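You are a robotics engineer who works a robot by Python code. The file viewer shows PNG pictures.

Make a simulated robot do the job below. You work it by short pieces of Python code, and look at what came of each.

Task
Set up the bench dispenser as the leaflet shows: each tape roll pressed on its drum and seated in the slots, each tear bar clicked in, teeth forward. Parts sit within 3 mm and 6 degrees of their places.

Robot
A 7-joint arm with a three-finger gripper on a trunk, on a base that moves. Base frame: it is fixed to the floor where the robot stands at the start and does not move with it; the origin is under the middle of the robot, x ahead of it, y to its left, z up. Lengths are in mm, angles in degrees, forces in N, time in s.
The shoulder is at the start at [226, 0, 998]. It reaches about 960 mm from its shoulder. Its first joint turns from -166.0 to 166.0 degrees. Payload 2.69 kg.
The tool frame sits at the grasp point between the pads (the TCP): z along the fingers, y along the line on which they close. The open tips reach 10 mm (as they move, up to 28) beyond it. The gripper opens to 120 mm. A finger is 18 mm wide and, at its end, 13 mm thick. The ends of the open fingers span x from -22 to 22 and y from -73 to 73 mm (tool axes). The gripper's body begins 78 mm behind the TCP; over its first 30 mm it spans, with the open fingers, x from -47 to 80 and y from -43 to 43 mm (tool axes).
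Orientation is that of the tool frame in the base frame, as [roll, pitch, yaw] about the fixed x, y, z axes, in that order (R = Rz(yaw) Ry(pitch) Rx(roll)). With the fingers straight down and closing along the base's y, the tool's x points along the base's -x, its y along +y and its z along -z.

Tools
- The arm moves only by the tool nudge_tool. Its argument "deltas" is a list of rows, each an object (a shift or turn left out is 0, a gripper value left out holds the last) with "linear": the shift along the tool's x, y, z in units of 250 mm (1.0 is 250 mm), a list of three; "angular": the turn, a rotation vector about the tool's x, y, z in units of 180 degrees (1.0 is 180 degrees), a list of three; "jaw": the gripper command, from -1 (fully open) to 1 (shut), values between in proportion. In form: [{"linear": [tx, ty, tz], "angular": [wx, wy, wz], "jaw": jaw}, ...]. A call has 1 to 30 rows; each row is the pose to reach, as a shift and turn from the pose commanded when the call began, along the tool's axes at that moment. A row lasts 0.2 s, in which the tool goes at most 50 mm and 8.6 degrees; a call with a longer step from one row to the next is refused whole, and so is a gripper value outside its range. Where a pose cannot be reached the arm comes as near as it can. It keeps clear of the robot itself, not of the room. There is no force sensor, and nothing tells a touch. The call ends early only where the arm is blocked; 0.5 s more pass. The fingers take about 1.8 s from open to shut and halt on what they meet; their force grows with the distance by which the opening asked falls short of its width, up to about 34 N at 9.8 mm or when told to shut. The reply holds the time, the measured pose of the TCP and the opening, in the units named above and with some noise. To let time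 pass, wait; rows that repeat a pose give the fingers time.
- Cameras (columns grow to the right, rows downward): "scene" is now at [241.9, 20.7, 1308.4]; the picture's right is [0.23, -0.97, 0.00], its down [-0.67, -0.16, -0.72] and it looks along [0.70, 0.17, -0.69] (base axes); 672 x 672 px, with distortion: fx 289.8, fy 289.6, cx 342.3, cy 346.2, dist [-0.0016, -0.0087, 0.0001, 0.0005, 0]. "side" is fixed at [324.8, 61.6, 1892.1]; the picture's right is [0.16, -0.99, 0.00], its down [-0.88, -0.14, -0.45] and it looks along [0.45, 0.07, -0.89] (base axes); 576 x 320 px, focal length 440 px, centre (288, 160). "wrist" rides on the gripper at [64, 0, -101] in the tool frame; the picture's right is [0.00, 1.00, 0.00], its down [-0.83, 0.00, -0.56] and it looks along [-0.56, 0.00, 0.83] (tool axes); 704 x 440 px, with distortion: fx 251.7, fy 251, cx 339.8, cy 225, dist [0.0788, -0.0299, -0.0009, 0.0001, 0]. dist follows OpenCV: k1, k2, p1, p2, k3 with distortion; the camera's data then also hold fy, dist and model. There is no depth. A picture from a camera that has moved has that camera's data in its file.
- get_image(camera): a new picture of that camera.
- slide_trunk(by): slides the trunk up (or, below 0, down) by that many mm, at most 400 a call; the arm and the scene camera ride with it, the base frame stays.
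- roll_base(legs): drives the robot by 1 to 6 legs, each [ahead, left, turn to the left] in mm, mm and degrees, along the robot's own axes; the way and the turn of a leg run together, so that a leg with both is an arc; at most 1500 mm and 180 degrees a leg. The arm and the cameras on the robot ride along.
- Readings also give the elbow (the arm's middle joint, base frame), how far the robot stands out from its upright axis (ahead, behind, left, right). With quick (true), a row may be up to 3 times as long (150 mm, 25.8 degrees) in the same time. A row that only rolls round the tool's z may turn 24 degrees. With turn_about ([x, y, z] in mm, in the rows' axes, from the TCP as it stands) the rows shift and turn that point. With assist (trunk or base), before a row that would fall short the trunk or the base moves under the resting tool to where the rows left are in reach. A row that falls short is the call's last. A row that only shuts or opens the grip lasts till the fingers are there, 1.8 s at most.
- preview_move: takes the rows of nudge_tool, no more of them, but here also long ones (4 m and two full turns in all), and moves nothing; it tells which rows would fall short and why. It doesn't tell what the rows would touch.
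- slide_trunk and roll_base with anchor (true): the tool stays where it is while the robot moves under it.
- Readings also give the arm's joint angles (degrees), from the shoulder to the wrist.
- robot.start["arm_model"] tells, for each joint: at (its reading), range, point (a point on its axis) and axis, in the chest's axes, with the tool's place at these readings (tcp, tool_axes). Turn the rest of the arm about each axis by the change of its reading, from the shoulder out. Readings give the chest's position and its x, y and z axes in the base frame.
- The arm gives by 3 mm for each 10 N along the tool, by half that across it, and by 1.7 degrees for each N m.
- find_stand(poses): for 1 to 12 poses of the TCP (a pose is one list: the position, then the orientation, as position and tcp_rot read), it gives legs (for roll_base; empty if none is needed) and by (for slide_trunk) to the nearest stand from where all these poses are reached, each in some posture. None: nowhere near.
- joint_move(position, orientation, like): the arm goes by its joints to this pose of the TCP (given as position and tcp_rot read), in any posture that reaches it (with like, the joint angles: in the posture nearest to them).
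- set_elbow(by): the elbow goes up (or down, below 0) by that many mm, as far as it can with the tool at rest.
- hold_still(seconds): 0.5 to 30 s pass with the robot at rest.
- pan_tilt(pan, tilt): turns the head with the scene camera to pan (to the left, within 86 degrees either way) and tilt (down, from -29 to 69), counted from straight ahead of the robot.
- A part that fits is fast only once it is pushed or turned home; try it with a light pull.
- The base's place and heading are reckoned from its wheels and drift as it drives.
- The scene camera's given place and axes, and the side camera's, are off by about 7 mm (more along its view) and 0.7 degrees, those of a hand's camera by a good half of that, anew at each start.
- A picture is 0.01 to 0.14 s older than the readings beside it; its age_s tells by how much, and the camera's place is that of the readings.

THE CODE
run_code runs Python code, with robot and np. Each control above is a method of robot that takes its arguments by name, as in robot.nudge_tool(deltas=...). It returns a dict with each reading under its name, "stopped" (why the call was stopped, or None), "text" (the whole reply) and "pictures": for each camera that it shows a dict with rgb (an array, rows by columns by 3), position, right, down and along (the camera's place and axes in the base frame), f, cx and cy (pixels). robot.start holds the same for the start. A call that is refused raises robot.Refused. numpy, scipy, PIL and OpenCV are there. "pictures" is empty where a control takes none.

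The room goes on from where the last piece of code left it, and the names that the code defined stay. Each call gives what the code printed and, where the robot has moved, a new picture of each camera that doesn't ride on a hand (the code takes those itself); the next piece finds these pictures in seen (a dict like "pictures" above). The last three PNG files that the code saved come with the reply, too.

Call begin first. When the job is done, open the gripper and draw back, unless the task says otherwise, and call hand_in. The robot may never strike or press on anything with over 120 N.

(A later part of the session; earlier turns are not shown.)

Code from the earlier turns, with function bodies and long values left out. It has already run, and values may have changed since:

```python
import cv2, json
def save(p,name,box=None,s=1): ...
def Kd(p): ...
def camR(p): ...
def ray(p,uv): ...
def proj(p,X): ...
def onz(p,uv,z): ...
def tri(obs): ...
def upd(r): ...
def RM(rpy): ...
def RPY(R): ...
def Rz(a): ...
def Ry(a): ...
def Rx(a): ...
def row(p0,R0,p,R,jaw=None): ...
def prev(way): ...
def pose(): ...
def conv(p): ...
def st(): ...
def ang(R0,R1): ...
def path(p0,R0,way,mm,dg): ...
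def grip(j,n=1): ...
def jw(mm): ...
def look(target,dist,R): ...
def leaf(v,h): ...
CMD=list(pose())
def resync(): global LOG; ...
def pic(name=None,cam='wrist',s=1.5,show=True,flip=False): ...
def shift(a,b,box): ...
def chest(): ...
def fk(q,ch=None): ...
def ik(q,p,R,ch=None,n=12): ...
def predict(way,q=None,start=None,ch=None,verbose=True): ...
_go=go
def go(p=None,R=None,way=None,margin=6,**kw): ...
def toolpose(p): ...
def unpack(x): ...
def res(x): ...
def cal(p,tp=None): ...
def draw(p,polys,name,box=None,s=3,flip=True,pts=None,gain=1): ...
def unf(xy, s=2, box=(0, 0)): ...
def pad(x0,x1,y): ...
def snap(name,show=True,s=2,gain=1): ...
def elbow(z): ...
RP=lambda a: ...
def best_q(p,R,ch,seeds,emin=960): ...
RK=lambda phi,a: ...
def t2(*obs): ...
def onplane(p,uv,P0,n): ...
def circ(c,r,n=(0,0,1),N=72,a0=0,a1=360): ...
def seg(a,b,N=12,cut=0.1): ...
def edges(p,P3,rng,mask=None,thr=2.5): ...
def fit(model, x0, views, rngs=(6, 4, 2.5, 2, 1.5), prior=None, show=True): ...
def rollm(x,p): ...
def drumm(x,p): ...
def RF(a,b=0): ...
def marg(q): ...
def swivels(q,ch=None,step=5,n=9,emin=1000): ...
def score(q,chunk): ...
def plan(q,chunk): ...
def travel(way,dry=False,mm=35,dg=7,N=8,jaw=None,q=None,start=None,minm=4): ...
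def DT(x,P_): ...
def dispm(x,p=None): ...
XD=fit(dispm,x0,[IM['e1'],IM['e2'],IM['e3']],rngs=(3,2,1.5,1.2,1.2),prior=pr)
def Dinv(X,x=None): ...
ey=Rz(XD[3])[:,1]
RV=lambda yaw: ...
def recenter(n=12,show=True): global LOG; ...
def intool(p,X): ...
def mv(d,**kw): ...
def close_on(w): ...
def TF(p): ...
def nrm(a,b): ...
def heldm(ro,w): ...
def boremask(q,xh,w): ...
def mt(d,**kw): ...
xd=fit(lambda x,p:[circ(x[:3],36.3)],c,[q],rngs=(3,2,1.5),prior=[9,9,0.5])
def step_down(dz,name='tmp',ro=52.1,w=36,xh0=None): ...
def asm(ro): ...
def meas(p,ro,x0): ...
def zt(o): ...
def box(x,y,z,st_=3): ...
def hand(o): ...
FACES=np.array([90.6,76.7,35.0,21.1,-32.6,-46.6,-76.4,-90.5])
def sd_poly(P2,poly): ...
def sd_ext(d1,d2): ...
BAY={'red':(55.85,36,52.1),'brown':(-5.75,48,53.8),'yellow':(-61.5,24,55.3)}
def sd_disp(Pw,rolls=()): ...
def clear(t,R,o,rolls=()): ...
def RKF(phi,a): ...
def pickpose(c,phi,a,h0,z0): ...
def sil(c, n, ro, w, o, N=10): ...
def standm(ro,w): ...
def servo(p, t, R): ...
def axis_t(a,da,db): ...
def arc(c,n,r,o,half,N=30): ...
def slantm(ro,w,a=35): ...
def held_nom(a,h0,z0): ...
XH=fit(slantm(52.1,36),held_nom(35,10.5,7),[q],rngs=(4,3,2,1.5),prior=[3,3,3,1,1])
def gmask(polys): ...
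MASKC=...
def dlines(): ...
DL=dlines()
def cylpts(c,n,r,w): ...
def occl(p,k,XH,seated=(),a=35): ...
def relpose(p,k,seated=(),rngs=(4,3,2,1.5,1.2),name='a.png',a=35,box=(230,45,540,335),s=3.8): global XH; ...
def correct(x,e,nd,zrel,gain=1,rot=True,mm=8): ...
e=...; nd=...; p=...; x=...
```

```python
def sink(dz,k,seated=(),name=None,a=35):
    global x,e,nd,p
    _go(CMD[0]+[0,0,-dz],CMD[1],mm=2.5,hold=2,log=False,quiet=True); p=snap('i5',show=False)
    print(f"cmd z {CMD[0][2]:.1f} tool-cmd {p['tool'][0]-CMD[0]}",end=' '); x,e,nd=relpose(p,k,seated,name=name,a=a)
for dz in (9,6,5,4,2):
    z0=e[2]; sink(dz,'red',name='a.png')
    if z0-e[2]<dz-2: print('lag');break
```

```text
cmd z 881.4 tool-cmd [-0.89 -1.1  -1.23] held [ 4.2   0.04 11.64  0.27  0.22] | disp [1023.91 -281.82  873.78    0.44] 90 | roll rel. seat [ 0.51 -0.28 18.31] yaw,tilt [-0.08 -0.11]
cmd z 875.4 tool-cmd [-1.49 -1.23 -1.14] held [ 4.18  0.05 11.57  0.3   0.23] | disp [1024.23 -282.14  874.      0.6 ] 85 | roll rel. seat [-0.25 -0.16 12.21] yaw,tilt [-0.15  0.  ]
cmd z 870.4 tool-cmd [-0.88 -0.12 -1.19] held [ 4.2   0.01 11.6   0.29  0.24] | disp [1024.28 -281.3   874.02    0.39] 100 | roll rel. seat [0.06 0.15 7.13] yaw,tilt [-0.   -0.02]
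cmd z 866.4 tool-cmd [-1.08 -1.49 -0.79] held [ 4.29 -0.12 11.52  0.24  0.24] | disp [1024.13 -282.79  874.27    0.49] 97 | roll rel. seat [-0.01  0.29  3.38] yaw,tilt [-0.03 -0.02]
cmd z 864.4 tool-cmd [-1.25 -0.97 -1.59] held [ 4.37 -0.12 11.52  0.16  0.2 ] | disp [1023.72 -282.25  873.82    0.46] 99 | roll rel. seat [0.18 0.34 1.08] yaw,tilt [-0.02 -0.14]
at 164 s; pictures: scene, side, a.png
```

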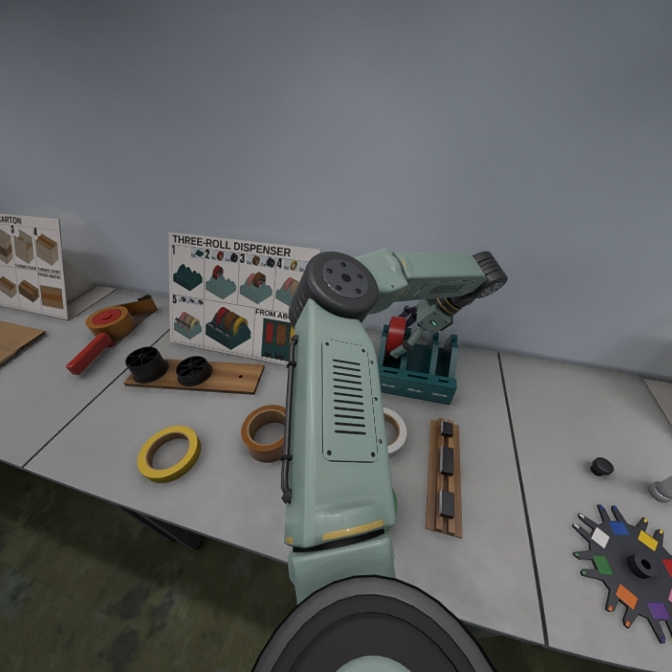

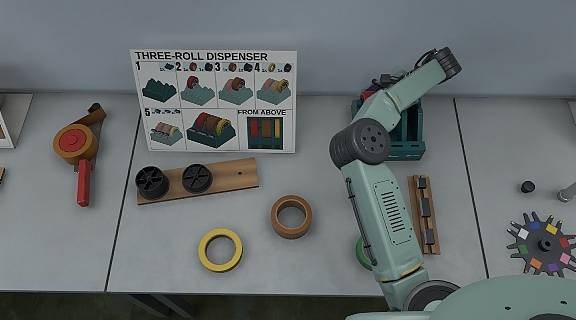

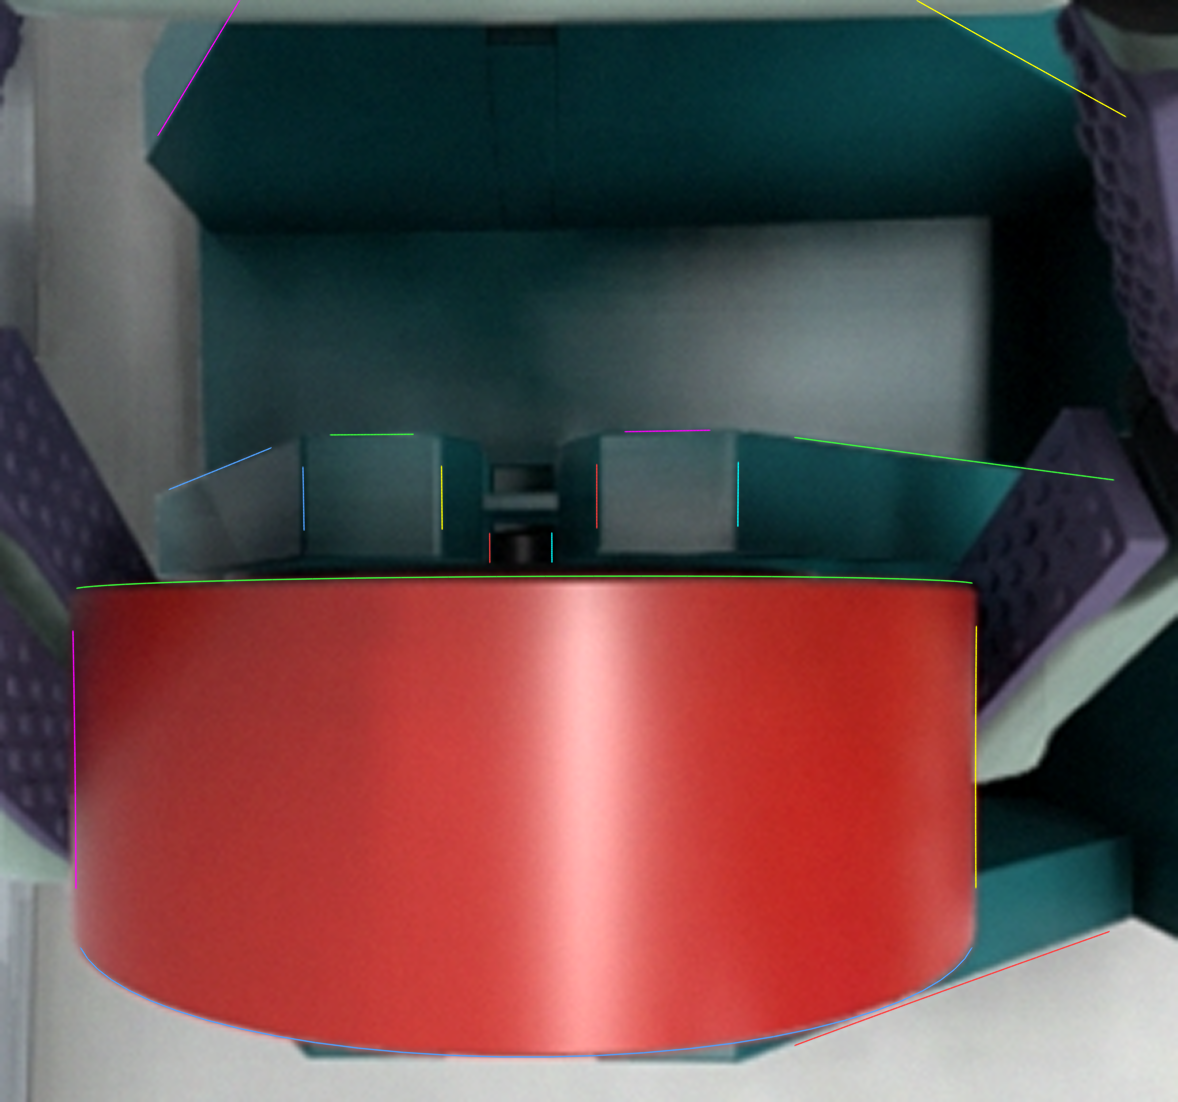

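```python
for dz in (1.5,1.5,1.5):
    z0=e[2]; sink(dz,'red',name='a.png')
```

```text
cmd z 862.9 tool-cmd [-1.87 -1.12 -0.99] held [ 4.41 -0.   11.52  0.13  0.21] | disp [1023.76 -282.36  874.16    0.39] 93 | roll rel. seat [-0.41  0.34 -0.12] yaw,tilt [-0.   -0.17]
cmd z 861.4 tool-cmd [-1.25 -1.95 -1.14] held [ 4.47  0.06 11.46  0.1   0.25] | disp [1023.92 -283.32  873.34    0.35] 103 | roll rel. seat [ 0.06  0.47 -0.87] yaw,tilt [ 0.09 -0.17]
cmd z 859.9 tool-cmd [-1.71 -1.19  0.41] held [ 4.44  0.   11.44  0.14  0.23] | disp [1023.37 -282.63  873.91    0.35] 105 | roll rel. seat [ 0.1  0.5 -1.4] yaw,tilt [ 0.11 -0.11]
at 166 s; pictures: scene, side, a.png
```

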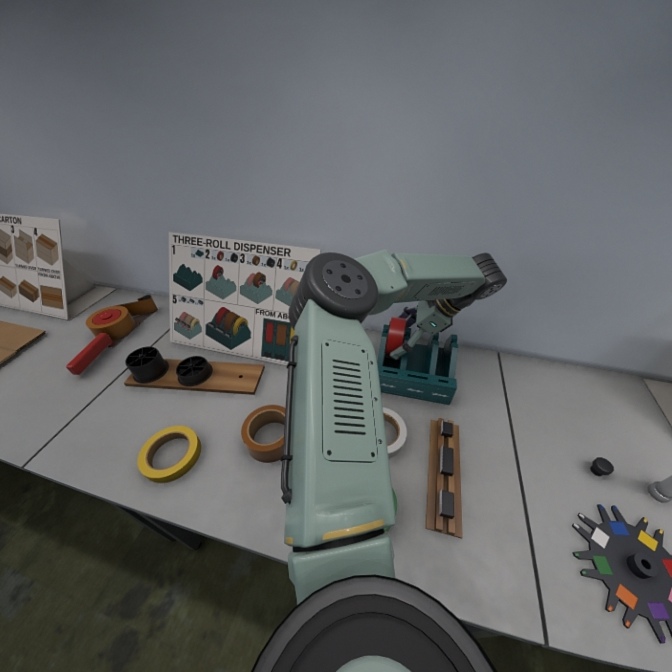

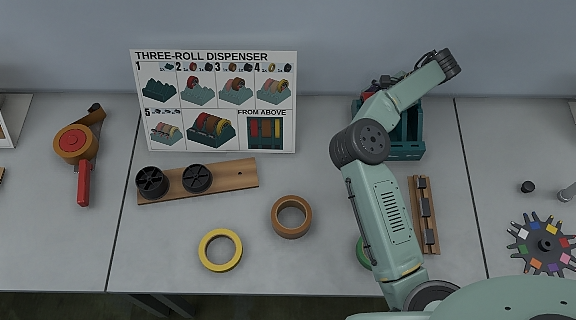

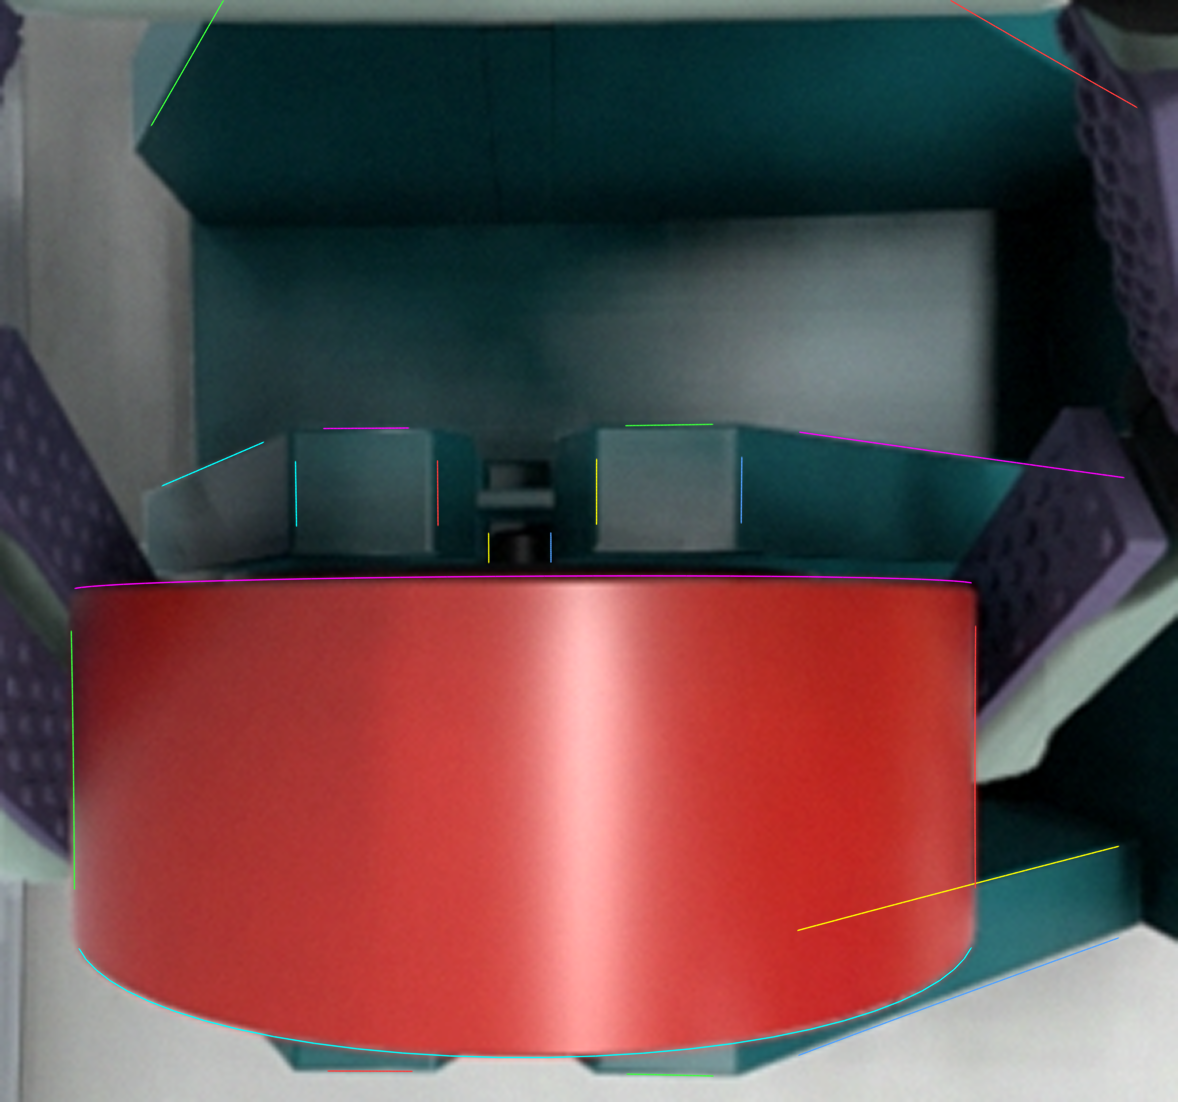

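```python
for dz in (1.5,1.5):
    z0=e[2]; sink(dz,'red',name=None)
```

```text
cmd z 858.4 tool-cmd [-1.92 -0.62  1.76] held [ 4.43 -0.   11.44  0.18  0.21] | disp [1023.54 -282.19  874.17    0.35] 107 | roll rel. seat [-0.28  0.62 -1.83] yaw,tilt [0.09 0.01]
cmd z 856.9 tool-cmd [-1.46 -0.72  3.36] held [ 4.47 -0.01 11.43  0.41  0.23] | disp [1023.58 -281.97  874.15    0.37] 102 | roll rel. seat [ 0.12  0.34 -1.66] yaw,tilt [0.16 0.11]
at 168 s; pictures: scene, side
```

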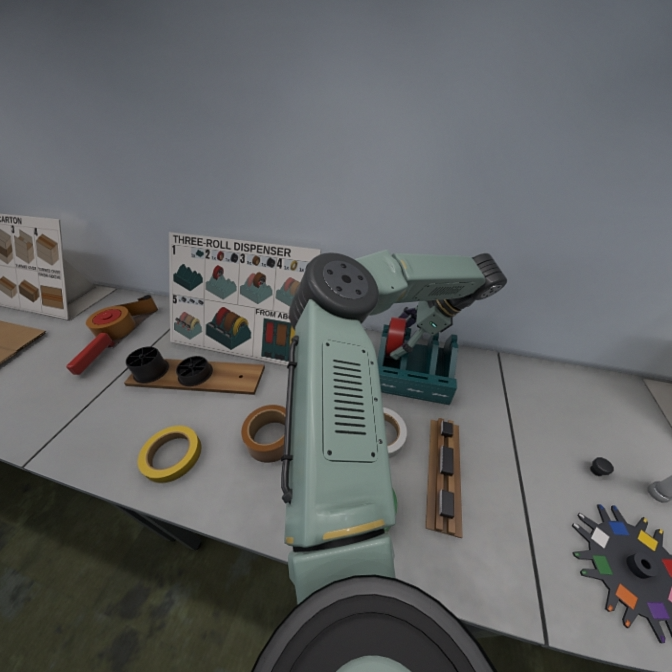

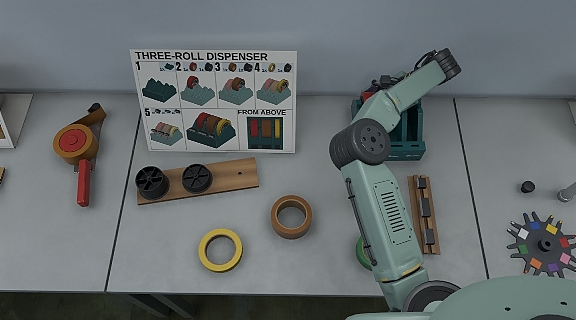

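```python
sink(-4,'red')
grip(jw(109)); grip(jw(118))
p=snap('i6',show=False); a=draw(p,[],None,(150,45,560,345),2,gain=1.8)
go(CMD[0]+[0,0,30],mm=8,margin=3); go(CMD[0]+[-5,0,45],mm=20,hold=2,margin=3,jaw=-1)
p=snap('i7',show=False); b=draw(p,[],None,(150,45,560,345),2,gain=1.8)
save(np.hstack([a,b]),'a.png')
```

```text
cmd z 860.9 tool-cmd [-1.06 -2.1  -1.34] held [ 4.5   0.01 11.44  0.44  0.19] | disp [1023.84 -282.49  873.4     0.3 ] 110 | roll rel. seat [ 0.23 -0.5  -1.61] yaw,tilt [0.04 0.17]
opening 109.1
opening 117.9
err [-1.43 -2.38 -1.37] [-0.08  0.12 -0.09] | t 171.0 pos [1023.21 -237.69  889.5 ] rpy [177.7 -35.2  91.5] open 117.9 J [-24.4, 110.9, 109.2, 76.7, 90.0, 102.3, -136.9] elbow [ 748.53 -139.92 1142.4 ] chest [ 323.7  -249.21 1028.2 ]
err [-1.17 -1.02 -0.37] [-0.08  0.12 -0.09] | t 172.0 pos [1018.47 -236.33  935.5 ] rpy [177.7 -35.2  91.5] open 117.9 J [-25.1, 114.7, 106.9, 76.4, 87.7, 105.0, -134.8] elbow [ 740.15 -138.49 1168.6 ] chest [ 323.8  -249.22 1028.2 ]
at 172 s; pictures: scene, side, a.png
```

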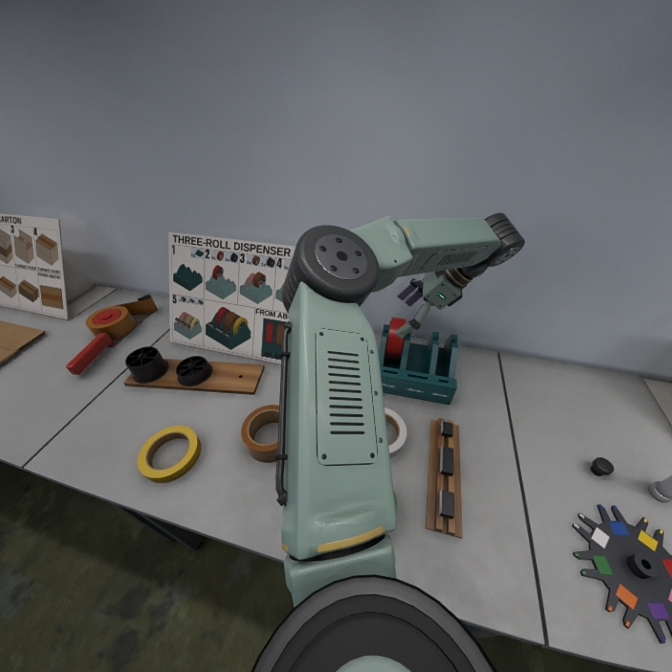

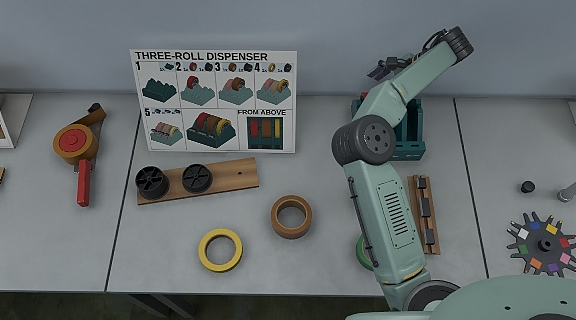

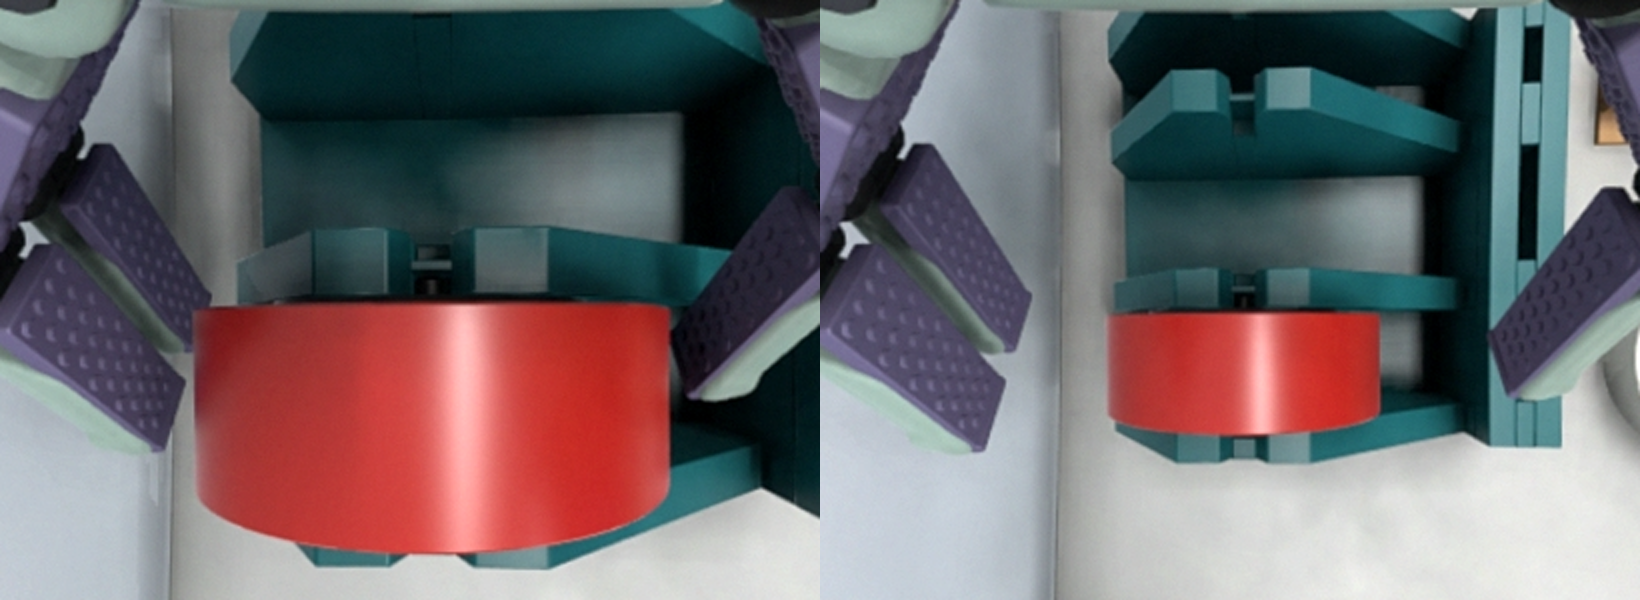

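```python
grip(-1)
W=[([990,-235,965],RF(25,0)),([930,-200,970],RV(270)),([800,-60,950],RV(190)),([727,-7,895],RV(160))]
travel(W); recenter(4); go([727,-7,880],RV(160),hold=2); p=snap('j1',show=False)
xb=fit(rollm,[725,-7,827,53.8,41.3,38],[p],rngs=(6,4,3,2,1.5),prior=[9,9,0.5,1,0.05,0.05])
draw(p,rollm(xb,0),'a.png',None,2,gain=1.3);
```

```text
opening 117.9
err [-2.09 -0.8  -1.2 ] [-0.02  0.22 -0.3 ] | t 179.3 pos [724.91  -7.8  893.8 ] rpy [179.9   0.2 -20.3] open 117.9 J [-101.4, 96.6, 77.0, 123.9, 77.1, 97.1, -3.8] elbow [ 390.68  107.2  1077.7 ] chest [ 323.96 -248.23 1028.5 ]
recenter [-1.62 -0.76 -0.95 -0.05  0.07 -0.2 ] n 4 rms 0.6067040424871625
err [0.7 1.5 0.3] [-0.  0.  0.] | t 180.2 pos [727.7  -5.5 880.3] rpy [180.   0. -20.] open 117.9 J [-101.4, 95.7, 78.8, 124.4, 79.0, 96.0, -4.2] elbow [ 388.33  109.6  1069.5 ] chest [ 324.07 -248.15 1028.4 ]
fit [722.96  -4.63 827.42  52.79  41.3   38.  ] n 221 med 0.18
at 180 s; pictures: scene, side, a.png
```

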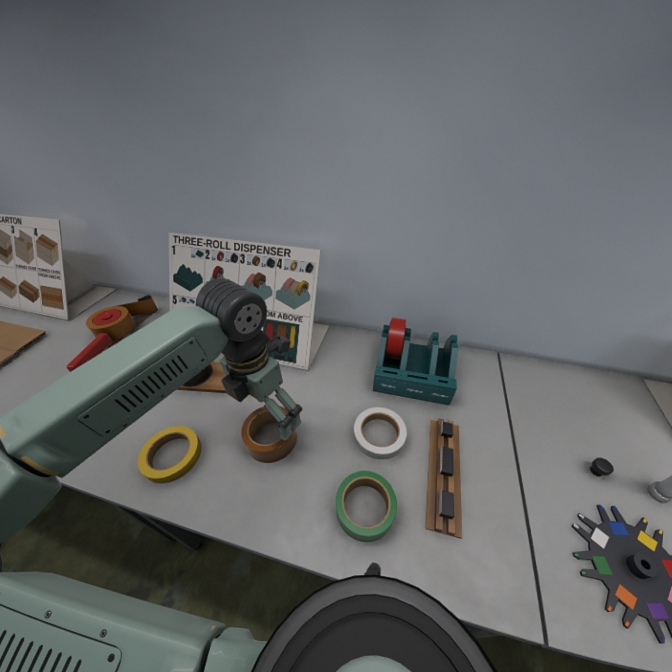

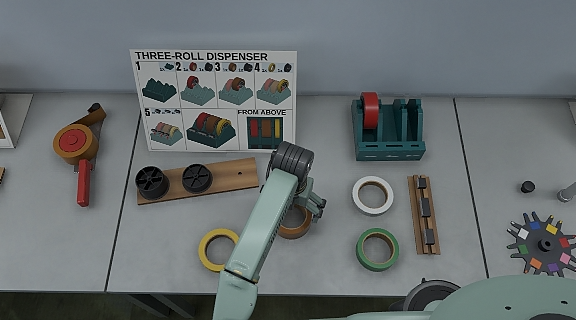

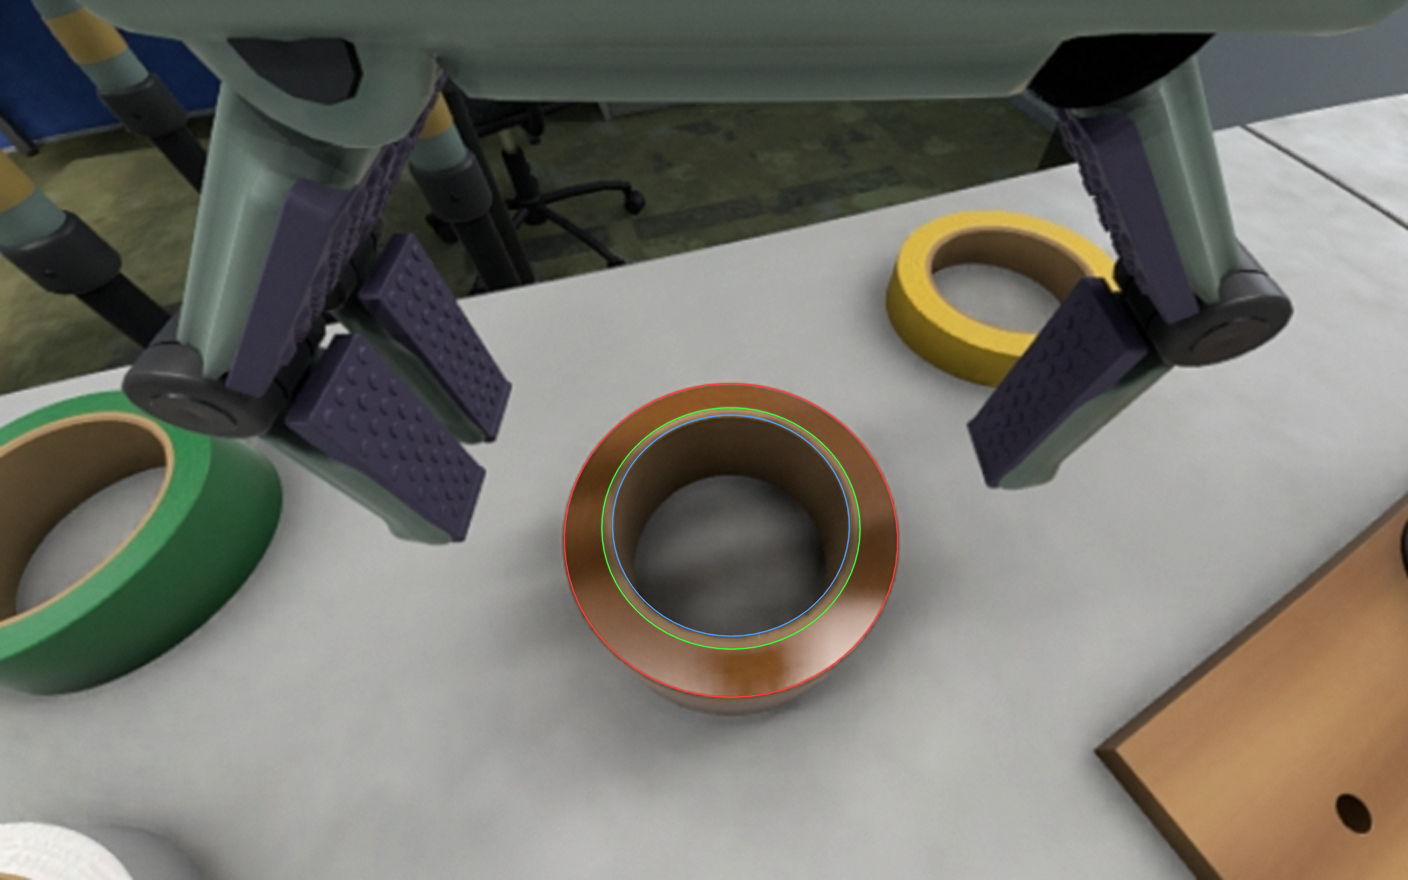

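```python
d=xb[:3]-p['tool'][0]
go([CMD[0][0]+d[0],CMD[0][1]+d[1],848],mm=15,hold=2); p=snap('j2',show=False)
xb=fit(rollm,xb,[p],rngs=(3,2,1.5),prior=[9,9,0.5,1,0.05,0.05]); d=xb[:3]-p['tool'][0]; print(d)
go([CMD[0][0]+d[0],CMD[0][1]+d[1],812],mm=10,hold=2); p=snap('j3',show=False)
xb=fit(rollm,xb,[p],rngs=(3,2,1.5),prior=[9,9,0.5,1,0.05,0.05]); d=xb[:3]-p['tool'][0]; print(d)
if np.hypot(*d[:2])>0.7: mv([d[0],d[1],0],hold=1)
close_on(106)
mv([0,0,95],mm=20,hold=2); p=snap('j4',show=False)
q=TF(p); xh=fit(heldm(53,48),[0,0,-15,0,0],[q],rngs=(5,3,2,1.5),prior=[3,3,3,1,1])
draw(q,heldm(53,48)(xh),'a.png',None,2,gain=1.3);
```

```text
err [ 1.09 -0.22  0.4 ] [-0.  0.  0.] | t 181.3 pos [723.16  -6.   848.4 ] rpy [180.   0. -20.] open 117.9 J [-102.5, 93.5, 82.7, 126.1, 82.8, 93.8, -4.2] elbow [ 380.39  109.34 1057.5 ] chest [ 323.96 -248.23 1028.5 ]
fit [722.83  -5.53 827.2   52.72  41.3   38.  ] n 219 med 0.18
[ -0.07   0.7  -21.25]
err [1.3  0.59 0.3 ] [-0.  0.  0.] | t 182.6 pos [723.3  -4.5 812.3] rpy [180.   0. -20.] open 117.9 J [-102.7, 91.3, 87.5, 126.7, 87.5, 91.3, -4.1] elbow [ 379.64  110.37 1038.3 ] chest [ 323.96 -248.23 1028.5 ]
fit [722.6   -5.39 827.6   52.75  41.29  38.01] n 191 med 0.21
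[ 0.26 -0.45 14.99]
opening 105.6
err [ 0.16  1.07 -0.3 ] [-0.  0.  0.] | t 187.3 pos [722.16  -4.02 906.7 ] rpy [180.   0. -20.] open 105.6 J [-101.9, 97.7, 75.0, 123.3, 75.2, 98.1, -3.6] elbow [ 386.85  105.38 1083.  ] chest [ 324.19 -248.68 1024.1 ]
fit [  0.56   0.38 -13.91  -1.29   0.05] n 201 med 0.4
at 187 s; pictures: scene, side, a.png
```

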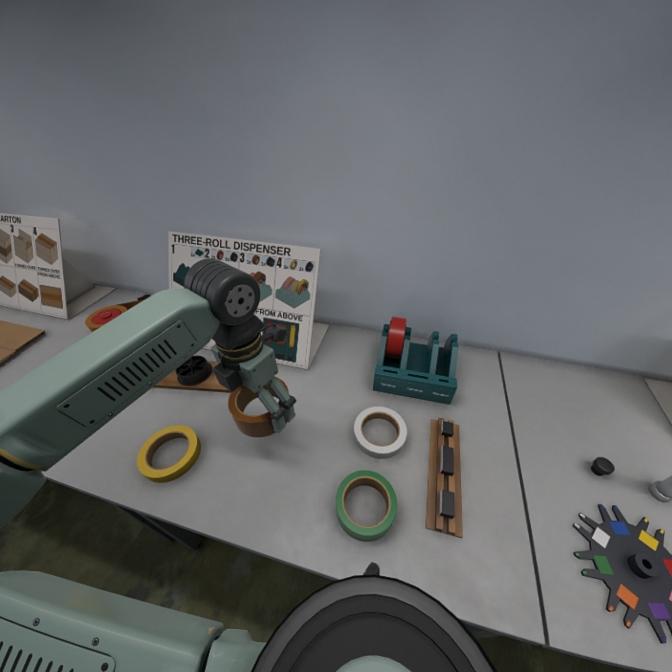

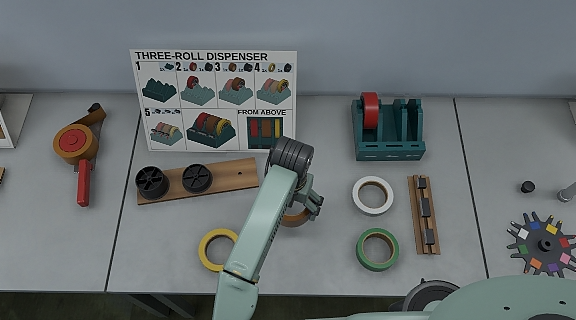

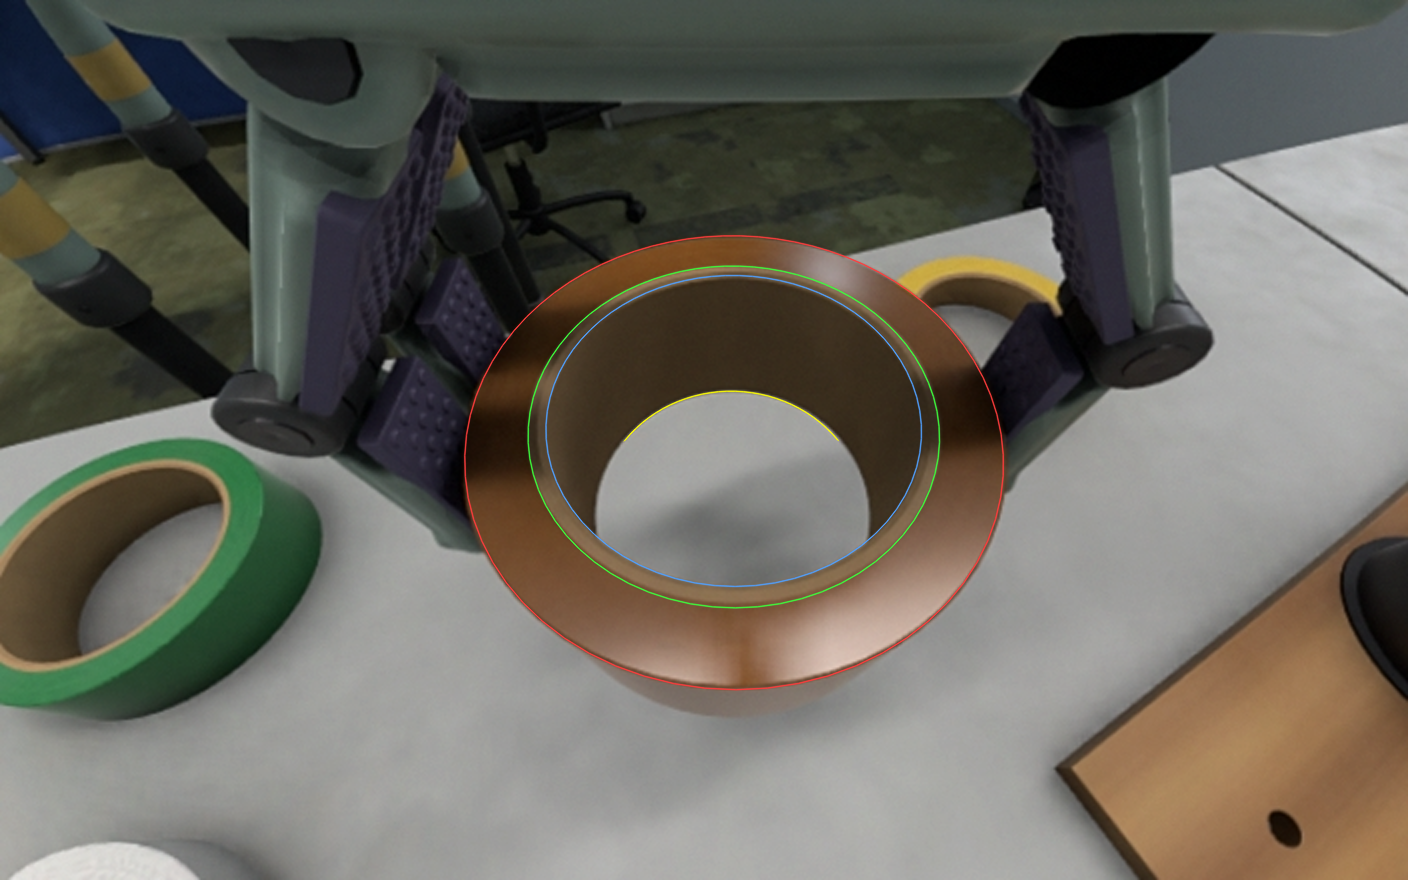

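```python
def centre_on_drum(xh,w,guess):
    p=snap('k',show=False); q=TF(p); q['mask']=boremask(q,xh,w)
    c=intool(p,guess)
    xd=fit(lambda x,p:[circ(x[:3],36.3)],c,[q],rngs=(6,4,3,2,1.5),prior=[9,9,0.3])
    im=draw(q,[circ(xd[:3],36.3),circ(xd[:3]-[0,0,6.5],4)],None,(270,150,470,330),4,gain=2.2)
    return xd,im
travel([([820.5,370,905],RV(160))]); recenter(4)
go([820.5,370,886],RV(160),mm=10,hold=2)
xd,a=centre_on_drum(xh,48,[820.5,370,843])
mt([xd[0]-0.1,xd[1]-0.3,xd[2]-37.5],mm=4,hold=2)
xd,b=centre_on_drum(xh,48,[820.5,370,843])
save(np.hstack([a,b]),'a.png')
```

```text
Traceback (most recent call last):
  File "code56", line 8, in <module>
    travel([([820.5,370,905],RV(160))]); recenter(4)
    ~~~~~~^^^^^^^^^^^^^^^^^^^^^^^^^^^^^
  File "code30", line 38, in travel
    if worst<minm or lo<960: raise RuntimeError(f'not moved: margin {worst:.0f} elbow {lo:.0f}')
                             ^^^^^^^^^^^^^^^^^^^^^^^^^^^^^^^^^^^^^^^^^^^^^^^^^^^^^^^^^^^^^^^^^^^
RuntimeError: not moved: margin -99 elbow 1074
at 187 s; pictures: none, as the robot has not moved
```

```python
r=upd(robot.roll_base(legs=[[0,100,0]])); st(); resync()
travel([([820.5,370,905],RV(160))]); recenter(4)
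go([820.5,370,888],RV(160),mm=10,hold=2)
xd,a=centre_on_drum(xh,48,[820.5,370,843])
save(a,'a.png')
```

```text
t 189.0 pos [722.89  95.19 907.2 ] rpy [180.   0. -20.] open 105.6 J [-102.0, 97.7, 75.0, 123.4, 75.3, 98.0, -3.6] elbow [ 386.59  204.14 1080.9 ] chest [ 323.41 -148.12 1026.  ]
err [-0.52  0.69 -0.4 ] [-0.  0.  0.] | t 192.1 pos [819.98 370.69 904.6 ] rpy [180.   0. -20.] open 105.6 J [-82.3, 98.1, 84.1, 58.5, 86.2, 99.2, 42.9] elbow [ 507.47  199.57 1079.3 ] chest [ 323.34 -147.9  1026.  ]
recenter [-0.52  0.69 -0.4  -0.    0.    0.  ] n 1 rms 1.2324601647879803e-09
err [-0.59 -0.41  0.1 ] [-0.  0.  0.] | t 193.0 pos [819.91 369.59 888.1 ] rpy [180.   0. -20.] open 105.6 J [-82.7, 96.8, 84.8, 59.6, 86.8, 97.9, 42.4] elbow [ 507.39  201.   1072.  ] chest [ 323.34 -147.9  1026.  ]
fit [-0.64  0.68 45.55] n 45 med 0.08
at 193 s; pictures: scene, side, a.png
```

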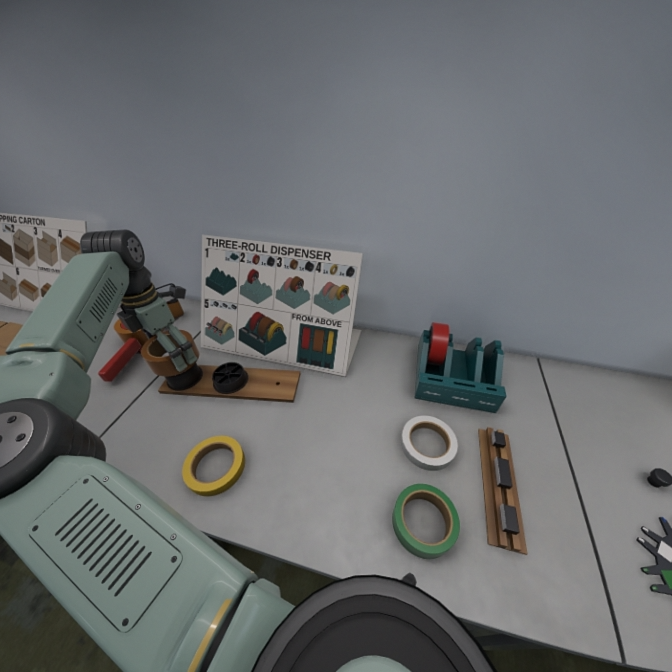

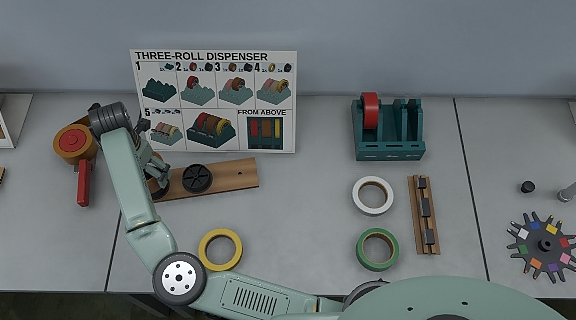

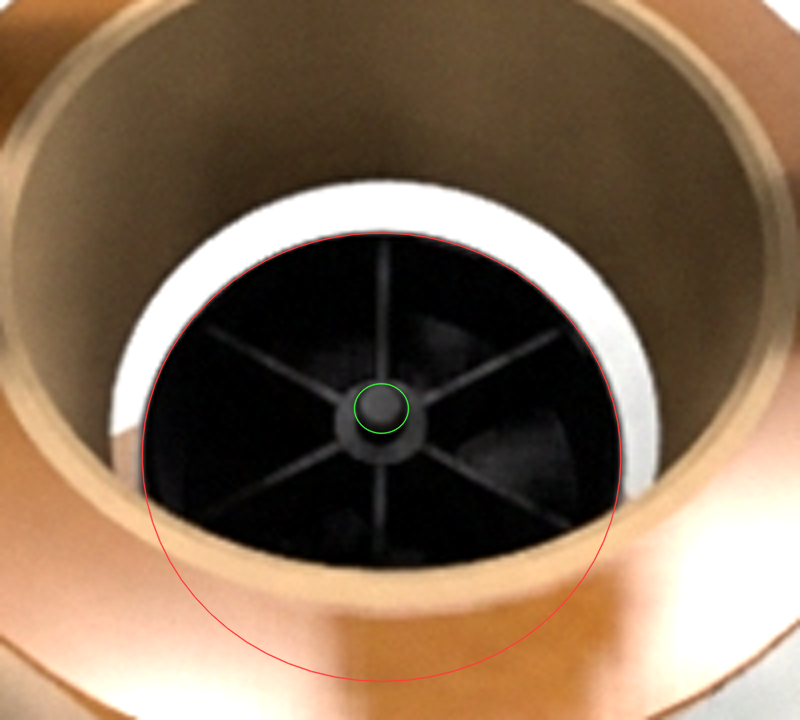

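```python
mt([-0.5,0.4,8.5],mm=4,hold=2)
xd,b=centre_on_drum(xh,48,[820.5,370,843])
if np.hypot(xd[0]+0.1,xd[1]-0.3)>0.5: mt([xd[0]+0.1,xd[1]-0.3,0],hold=1,log=False)
for dz in (6,6,12,12,9,4):
    p=step_down(dz,ro=53,w=48,xh0=xh)
    if (p['tool'][0]-CMD[0])[2]>3: print('lag');break
save(np.hstack([b,draw(TF(p),[],None,(250,110,490,326),10/3,gain=2.2)]),'a.png')
```

```text
err [ 1.97 -0.01 -1.3 ] [-0.  0.  0.] | t 194.1 pos [821.87 369.78 878.2 ] rpy [180.   0. -20.] open 105.6 J [-82.8, 96.2, 85.1, 59.9, 87.1, 97.3, 42.3] elbow [ 504.59  203.77 1065.5 ] chest [ 323.34 -147.9  1026.  ]
fit [-1.07  0.97 37.42] n 46 med 0.09
err [ 0.08 -0.34 -0.2 ] [ 0.09 -0.03  0.  ] | t 194.6 pos [818.83 369.15 879.3 ] rpy [-179.9    0.   -20. ] open 105.6 J [-83.3, 96.2, 85.1, 60.6, 87.1, 97.2, 42.1] elbow [ 501.08  202.1  1066.3 ] chest [ 323.34 -147.9  1026.  ]
cmd z 873.5 tool-cmd [ 0.51 -0.99  0.66] open 105.6 held [  0.59   0.35 -14.02   0.32  -0.03]
cmd z 867.5 tool-cmd [ 1.04 -0.48  0.59] open 105.6 held [  0.54   0.35 -14.34  -0.25  -0.13]
cmd z 855.5 tool-cmd [ 1.04 -0.34  0.69] open 105.6 held [  0.5    0.34 -14.26  -0.36  -0.14]
cmd z 843.5 tool-cmd [ 1.5  -0.11  0.01] open 105.6 held [  0.24   0.35 -14.33  -0.05  -0.12]
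cmd z 834.5 tool-cmd [ 1.18 -0.4   0.62] open 105.6 held [  0.53   0.39 -14.07  -0.63  -0.2 ]
cmd z 830.5 tool-cmd [-0.54 -0.18 -0.34] open 105.6 held [  0.38   0.35 -14.02  -0.69  -0.18]
at 201 s; pictures: scene, side, a.png
```

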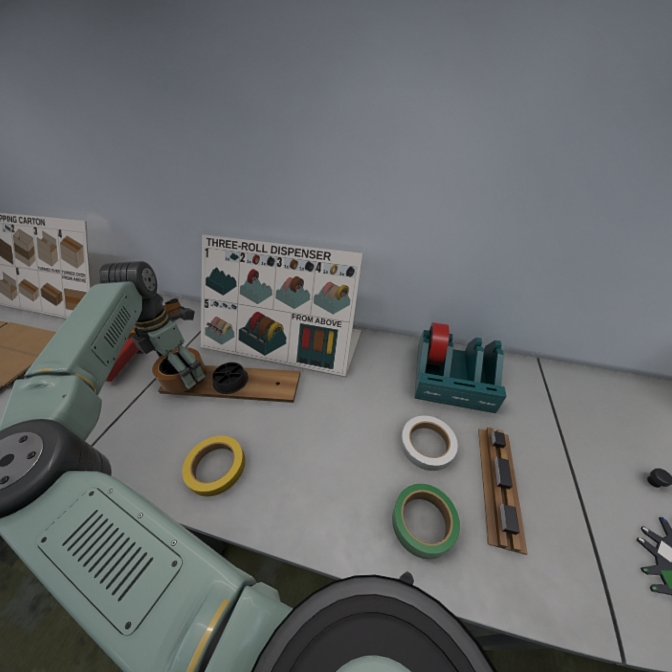

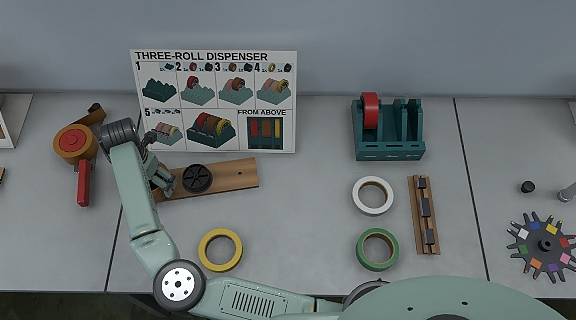

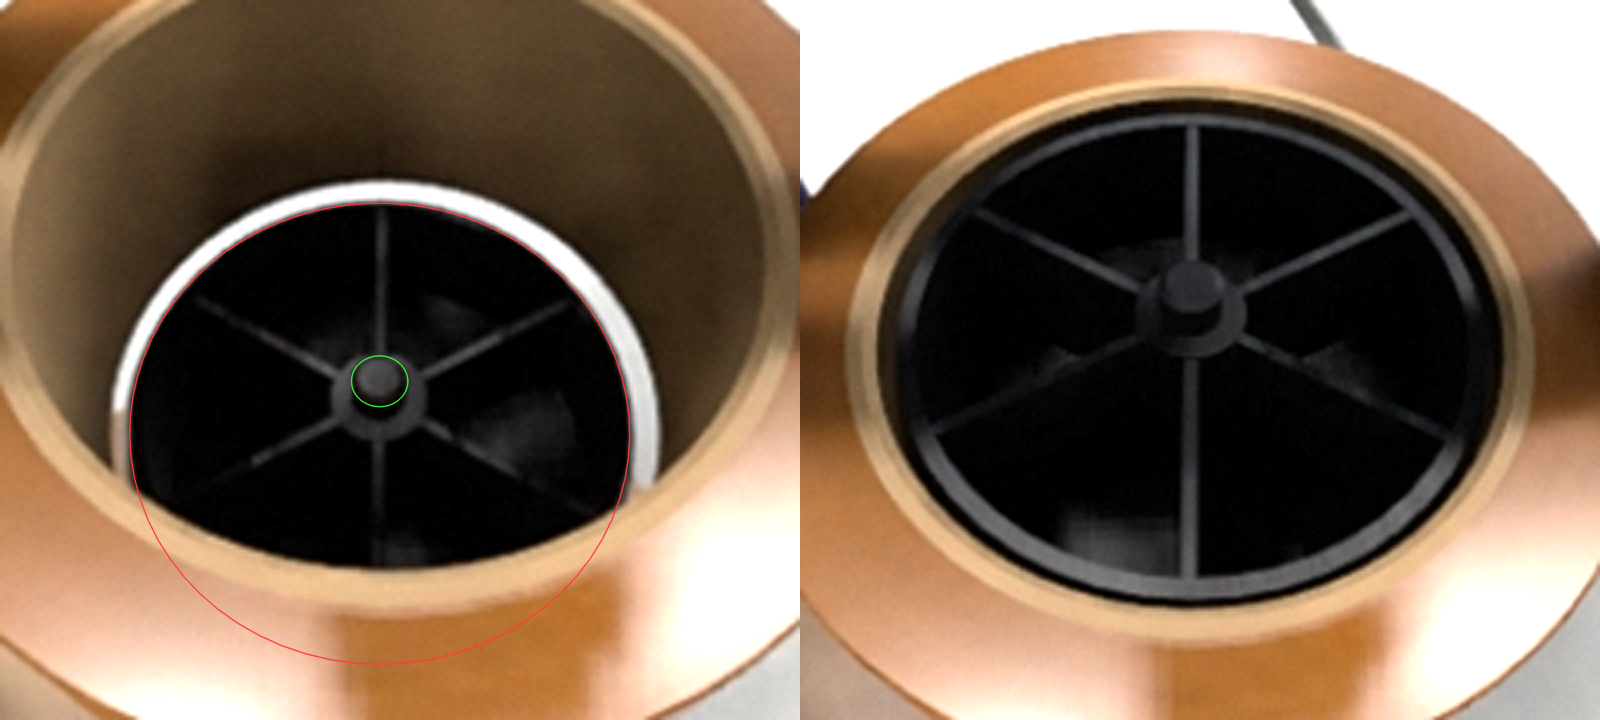

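```python
xa=meas(p,53,[0.4,0.35,-14.3,0,-0.2,-2]);print(xa)
zs=[]
for dz in (2.5,2,2,2,2,2):
    p=step_down(dz); xa[5]=min(1.8,xa[5]+dz); xa=meas(p,53,xa); print('   ',xa); zs.append(p['tool'][0][2])
    if (p['tool'][0]-CMD[0])[2]>7: break
zstop=np.mean(zs[-3:]); print(zstop)
for dz in (CMD[0][2]-zstop,-3.5):
    p=step_down(dz); xa=meas(p,53,xa); print('   ',xa)
draw(TF(p),[],'a.png',(250,110,490,330),3,gain=2.2);
```

```text
[  0.8    0.21 -15.     0.21   0.18  -2.85]
cmd z 828.0 tool-cmd [ 0.85 -0.07  0.69] open 105.6
    [  0.85   0.37 -15.01   0.26   0.03  -0.11]
cmd z 826.0 tool-cmd [ 0.4  -0.44  0.25] open 105.6
    [  0.45   0.38 -14.85   0.37  -0.     1.77]
cmd z 824.0 tool-cmd [ 0.32 -0.37  2.19] open 105.6
    [  0.4    0.38 -14.84   0.38  -0.03   1.79]
cmd z 822.0 tool-cmd [ 0.33 -0.39  4.19] open 105.6
    [  0.43   0.39 -14.84   0.36  -0.05   1.84]
cmd z 820.0 tool-cmd [ 0.34 -0.4   6.1 ] open 105.6
    [  0.46   0.37 -14.85   0.31  -0.02   1.85]
cmd z 818.0 tool-cmd [ 0.02 -0.07  8.83] open 105.6
    [  0.47   0.37 -14.86   0.23  -0.03   1.82]
826.3742665234946
cmd z 826.4 tool-cmd [ 0.06 -0.07  0.59] open 105.6
    [  0.46   0.37 -14.86   0.28   0.01   1.78]
cmd z 829.9 tool-cmd [1.25 0.54 0.86] open 105.6
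    [  0.47   0.38 -14.87   0.27  -0.02   1.8 ]
at 207 s; pictures: scene, side, a.png
```

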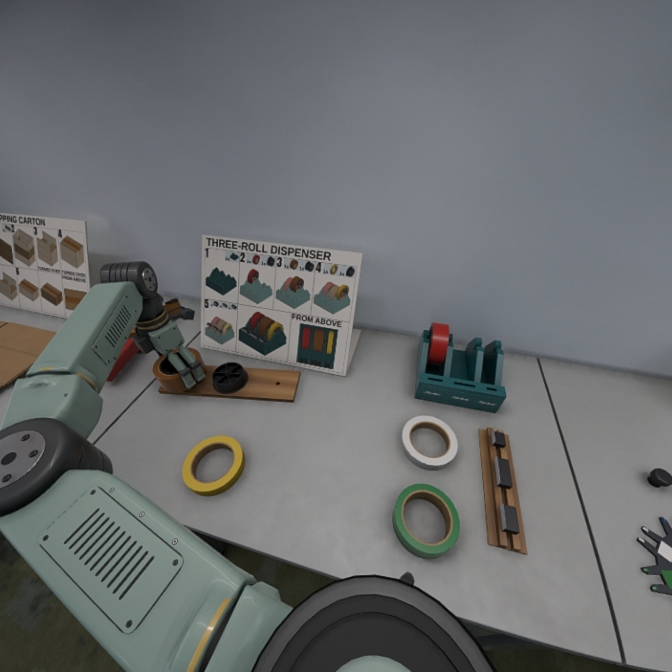

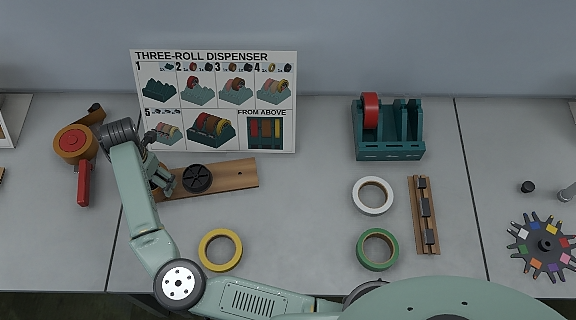

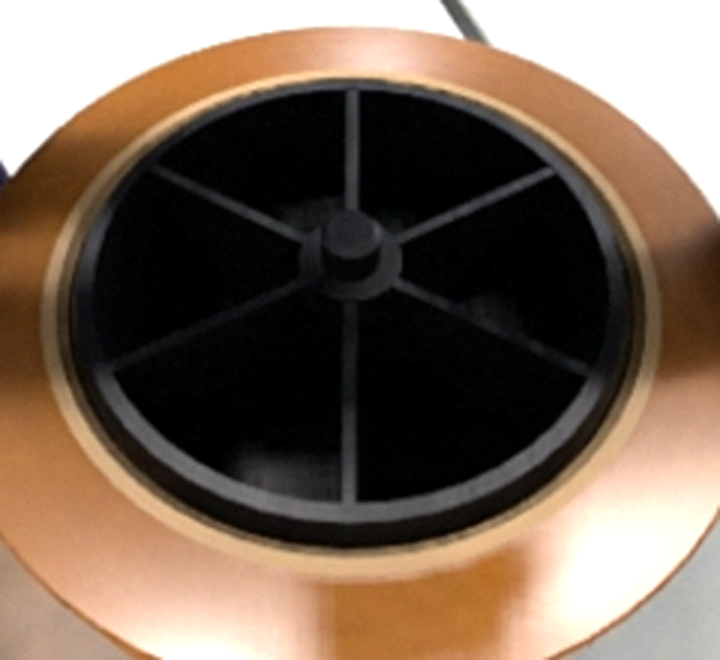

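```python
BAY['brown']=(-5.75,48,53.0)
p=step_down(3.9); RB_=p['tool'][0]+p['tool'][1]@np.array([0.5,0.3,-14.8]); print('roll top centre',RB_)
grip(jw(112)); grip(-1)
mv([0,0,80],mm=15,hold=2)
cB=RB_-[0,0,24]
for phi in (102,115):
    print('phi',phi)
    tp,Rp=pickpose(cB,phi,35,11,6)
    W3=[([800,350,935],RV(130)),(tp+[-10,0,100],Rp),(tp+[0,0,45],Rp),(tp,Rp)]
    q=travel(W3,dry=True)
    print('place')
    W4=[(tp+[0,0,110],Rp),([810,200,950],RV(110)),([880,-100,975],RV(230)),([930,-280,980],RV(270)),([1010,-299,960],RF(35,3)),([1023,-299,862],RF(35,3))]
    travel(W4,dry=True,q=q,start=(tp,Rp));
```

```text
cmd z 826.0 tool-cmd [1.33 0.58 0.45] open 105.6
roll top centre [820.43 369.61 841.22]
opening 112.1
opening 120.0
err [ 2.43 -2.13  0.63] [ 0.  -0.  -0.1] | t 211.1 pos [821.18 367.36 906.6 ] rpy [180.    0.  -20.1] open 120.0 J [-82.4, 98.5, 84.4, 58.7, 85.6, 99.1, 42.8] elbow [ 506.88  200.98 1081.  ] chest [ 322.57 -148.29 1026.2 ]
phi 102
   1109 [-93. 106.  88.  79.  83.  87.  81.] 18 1112
   None [-110.  100.   85.  102.   99.   61.  120.] 18 1092
   1124 [-118.   88.   87.  100.   85.   39.  189.] -17 1014
   None [-117.   82.   93.   99.   90.   34.  190.] -18 977
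place
   None [-114.  106.   89.  108.   93.   46.  139.] -17 992
   1023 [-96. 100.  76. 101.  90.  93.  87.] 22 1036
   1111 [-88. 107.  80. 100.  71.  96.  29.] 16 1114
   1109 [-76. 111.  79. 106.  67.  94. -43.] 13 1115
   1114 [ -54.  113.   81.  102.   65.   94. -114.] 11 1121
   1143 [ -14.  115.  100.   73.   78.  107. -145.] 8 1150
   1193 [  -1.  108.  118.   61.   83.  103. -143.] 6 1123
phi 115
   1109 [-93. 107.  89.  79.  83.  88.  80.] 17 1112
   None [-109.  103.   87.  104.  104.   61.  112.] 17 1111
   None [-117.   92.   94.  107.  112.   34.  152.] 16 1034
   None [-117.   87.   97.  106.  118.   32.  151.] 21 1005
place
   None [-112.  105.   87.  111.  104.   55.  121.] 17 1024
   1071 [-95. 104.  79.  99.  85.  93.  80.] 20 1081
   None [-87. 109.  81. 101.  70.  95.  20.] 15 1119
   1102 [-74. 109.  78. 106.  68.  96. -52.] 12 1107
   1105 [ -49.  111.   80.  100.   67.   96. -124.] 12 1112
   None [  -8.  116.  106.   67.   79.  108. -142.] 7 1169
   1191 [  -0.  109.  120.   61.   81.  101. -143.] 7 1129
at 211 s; pictures: scene, side
```

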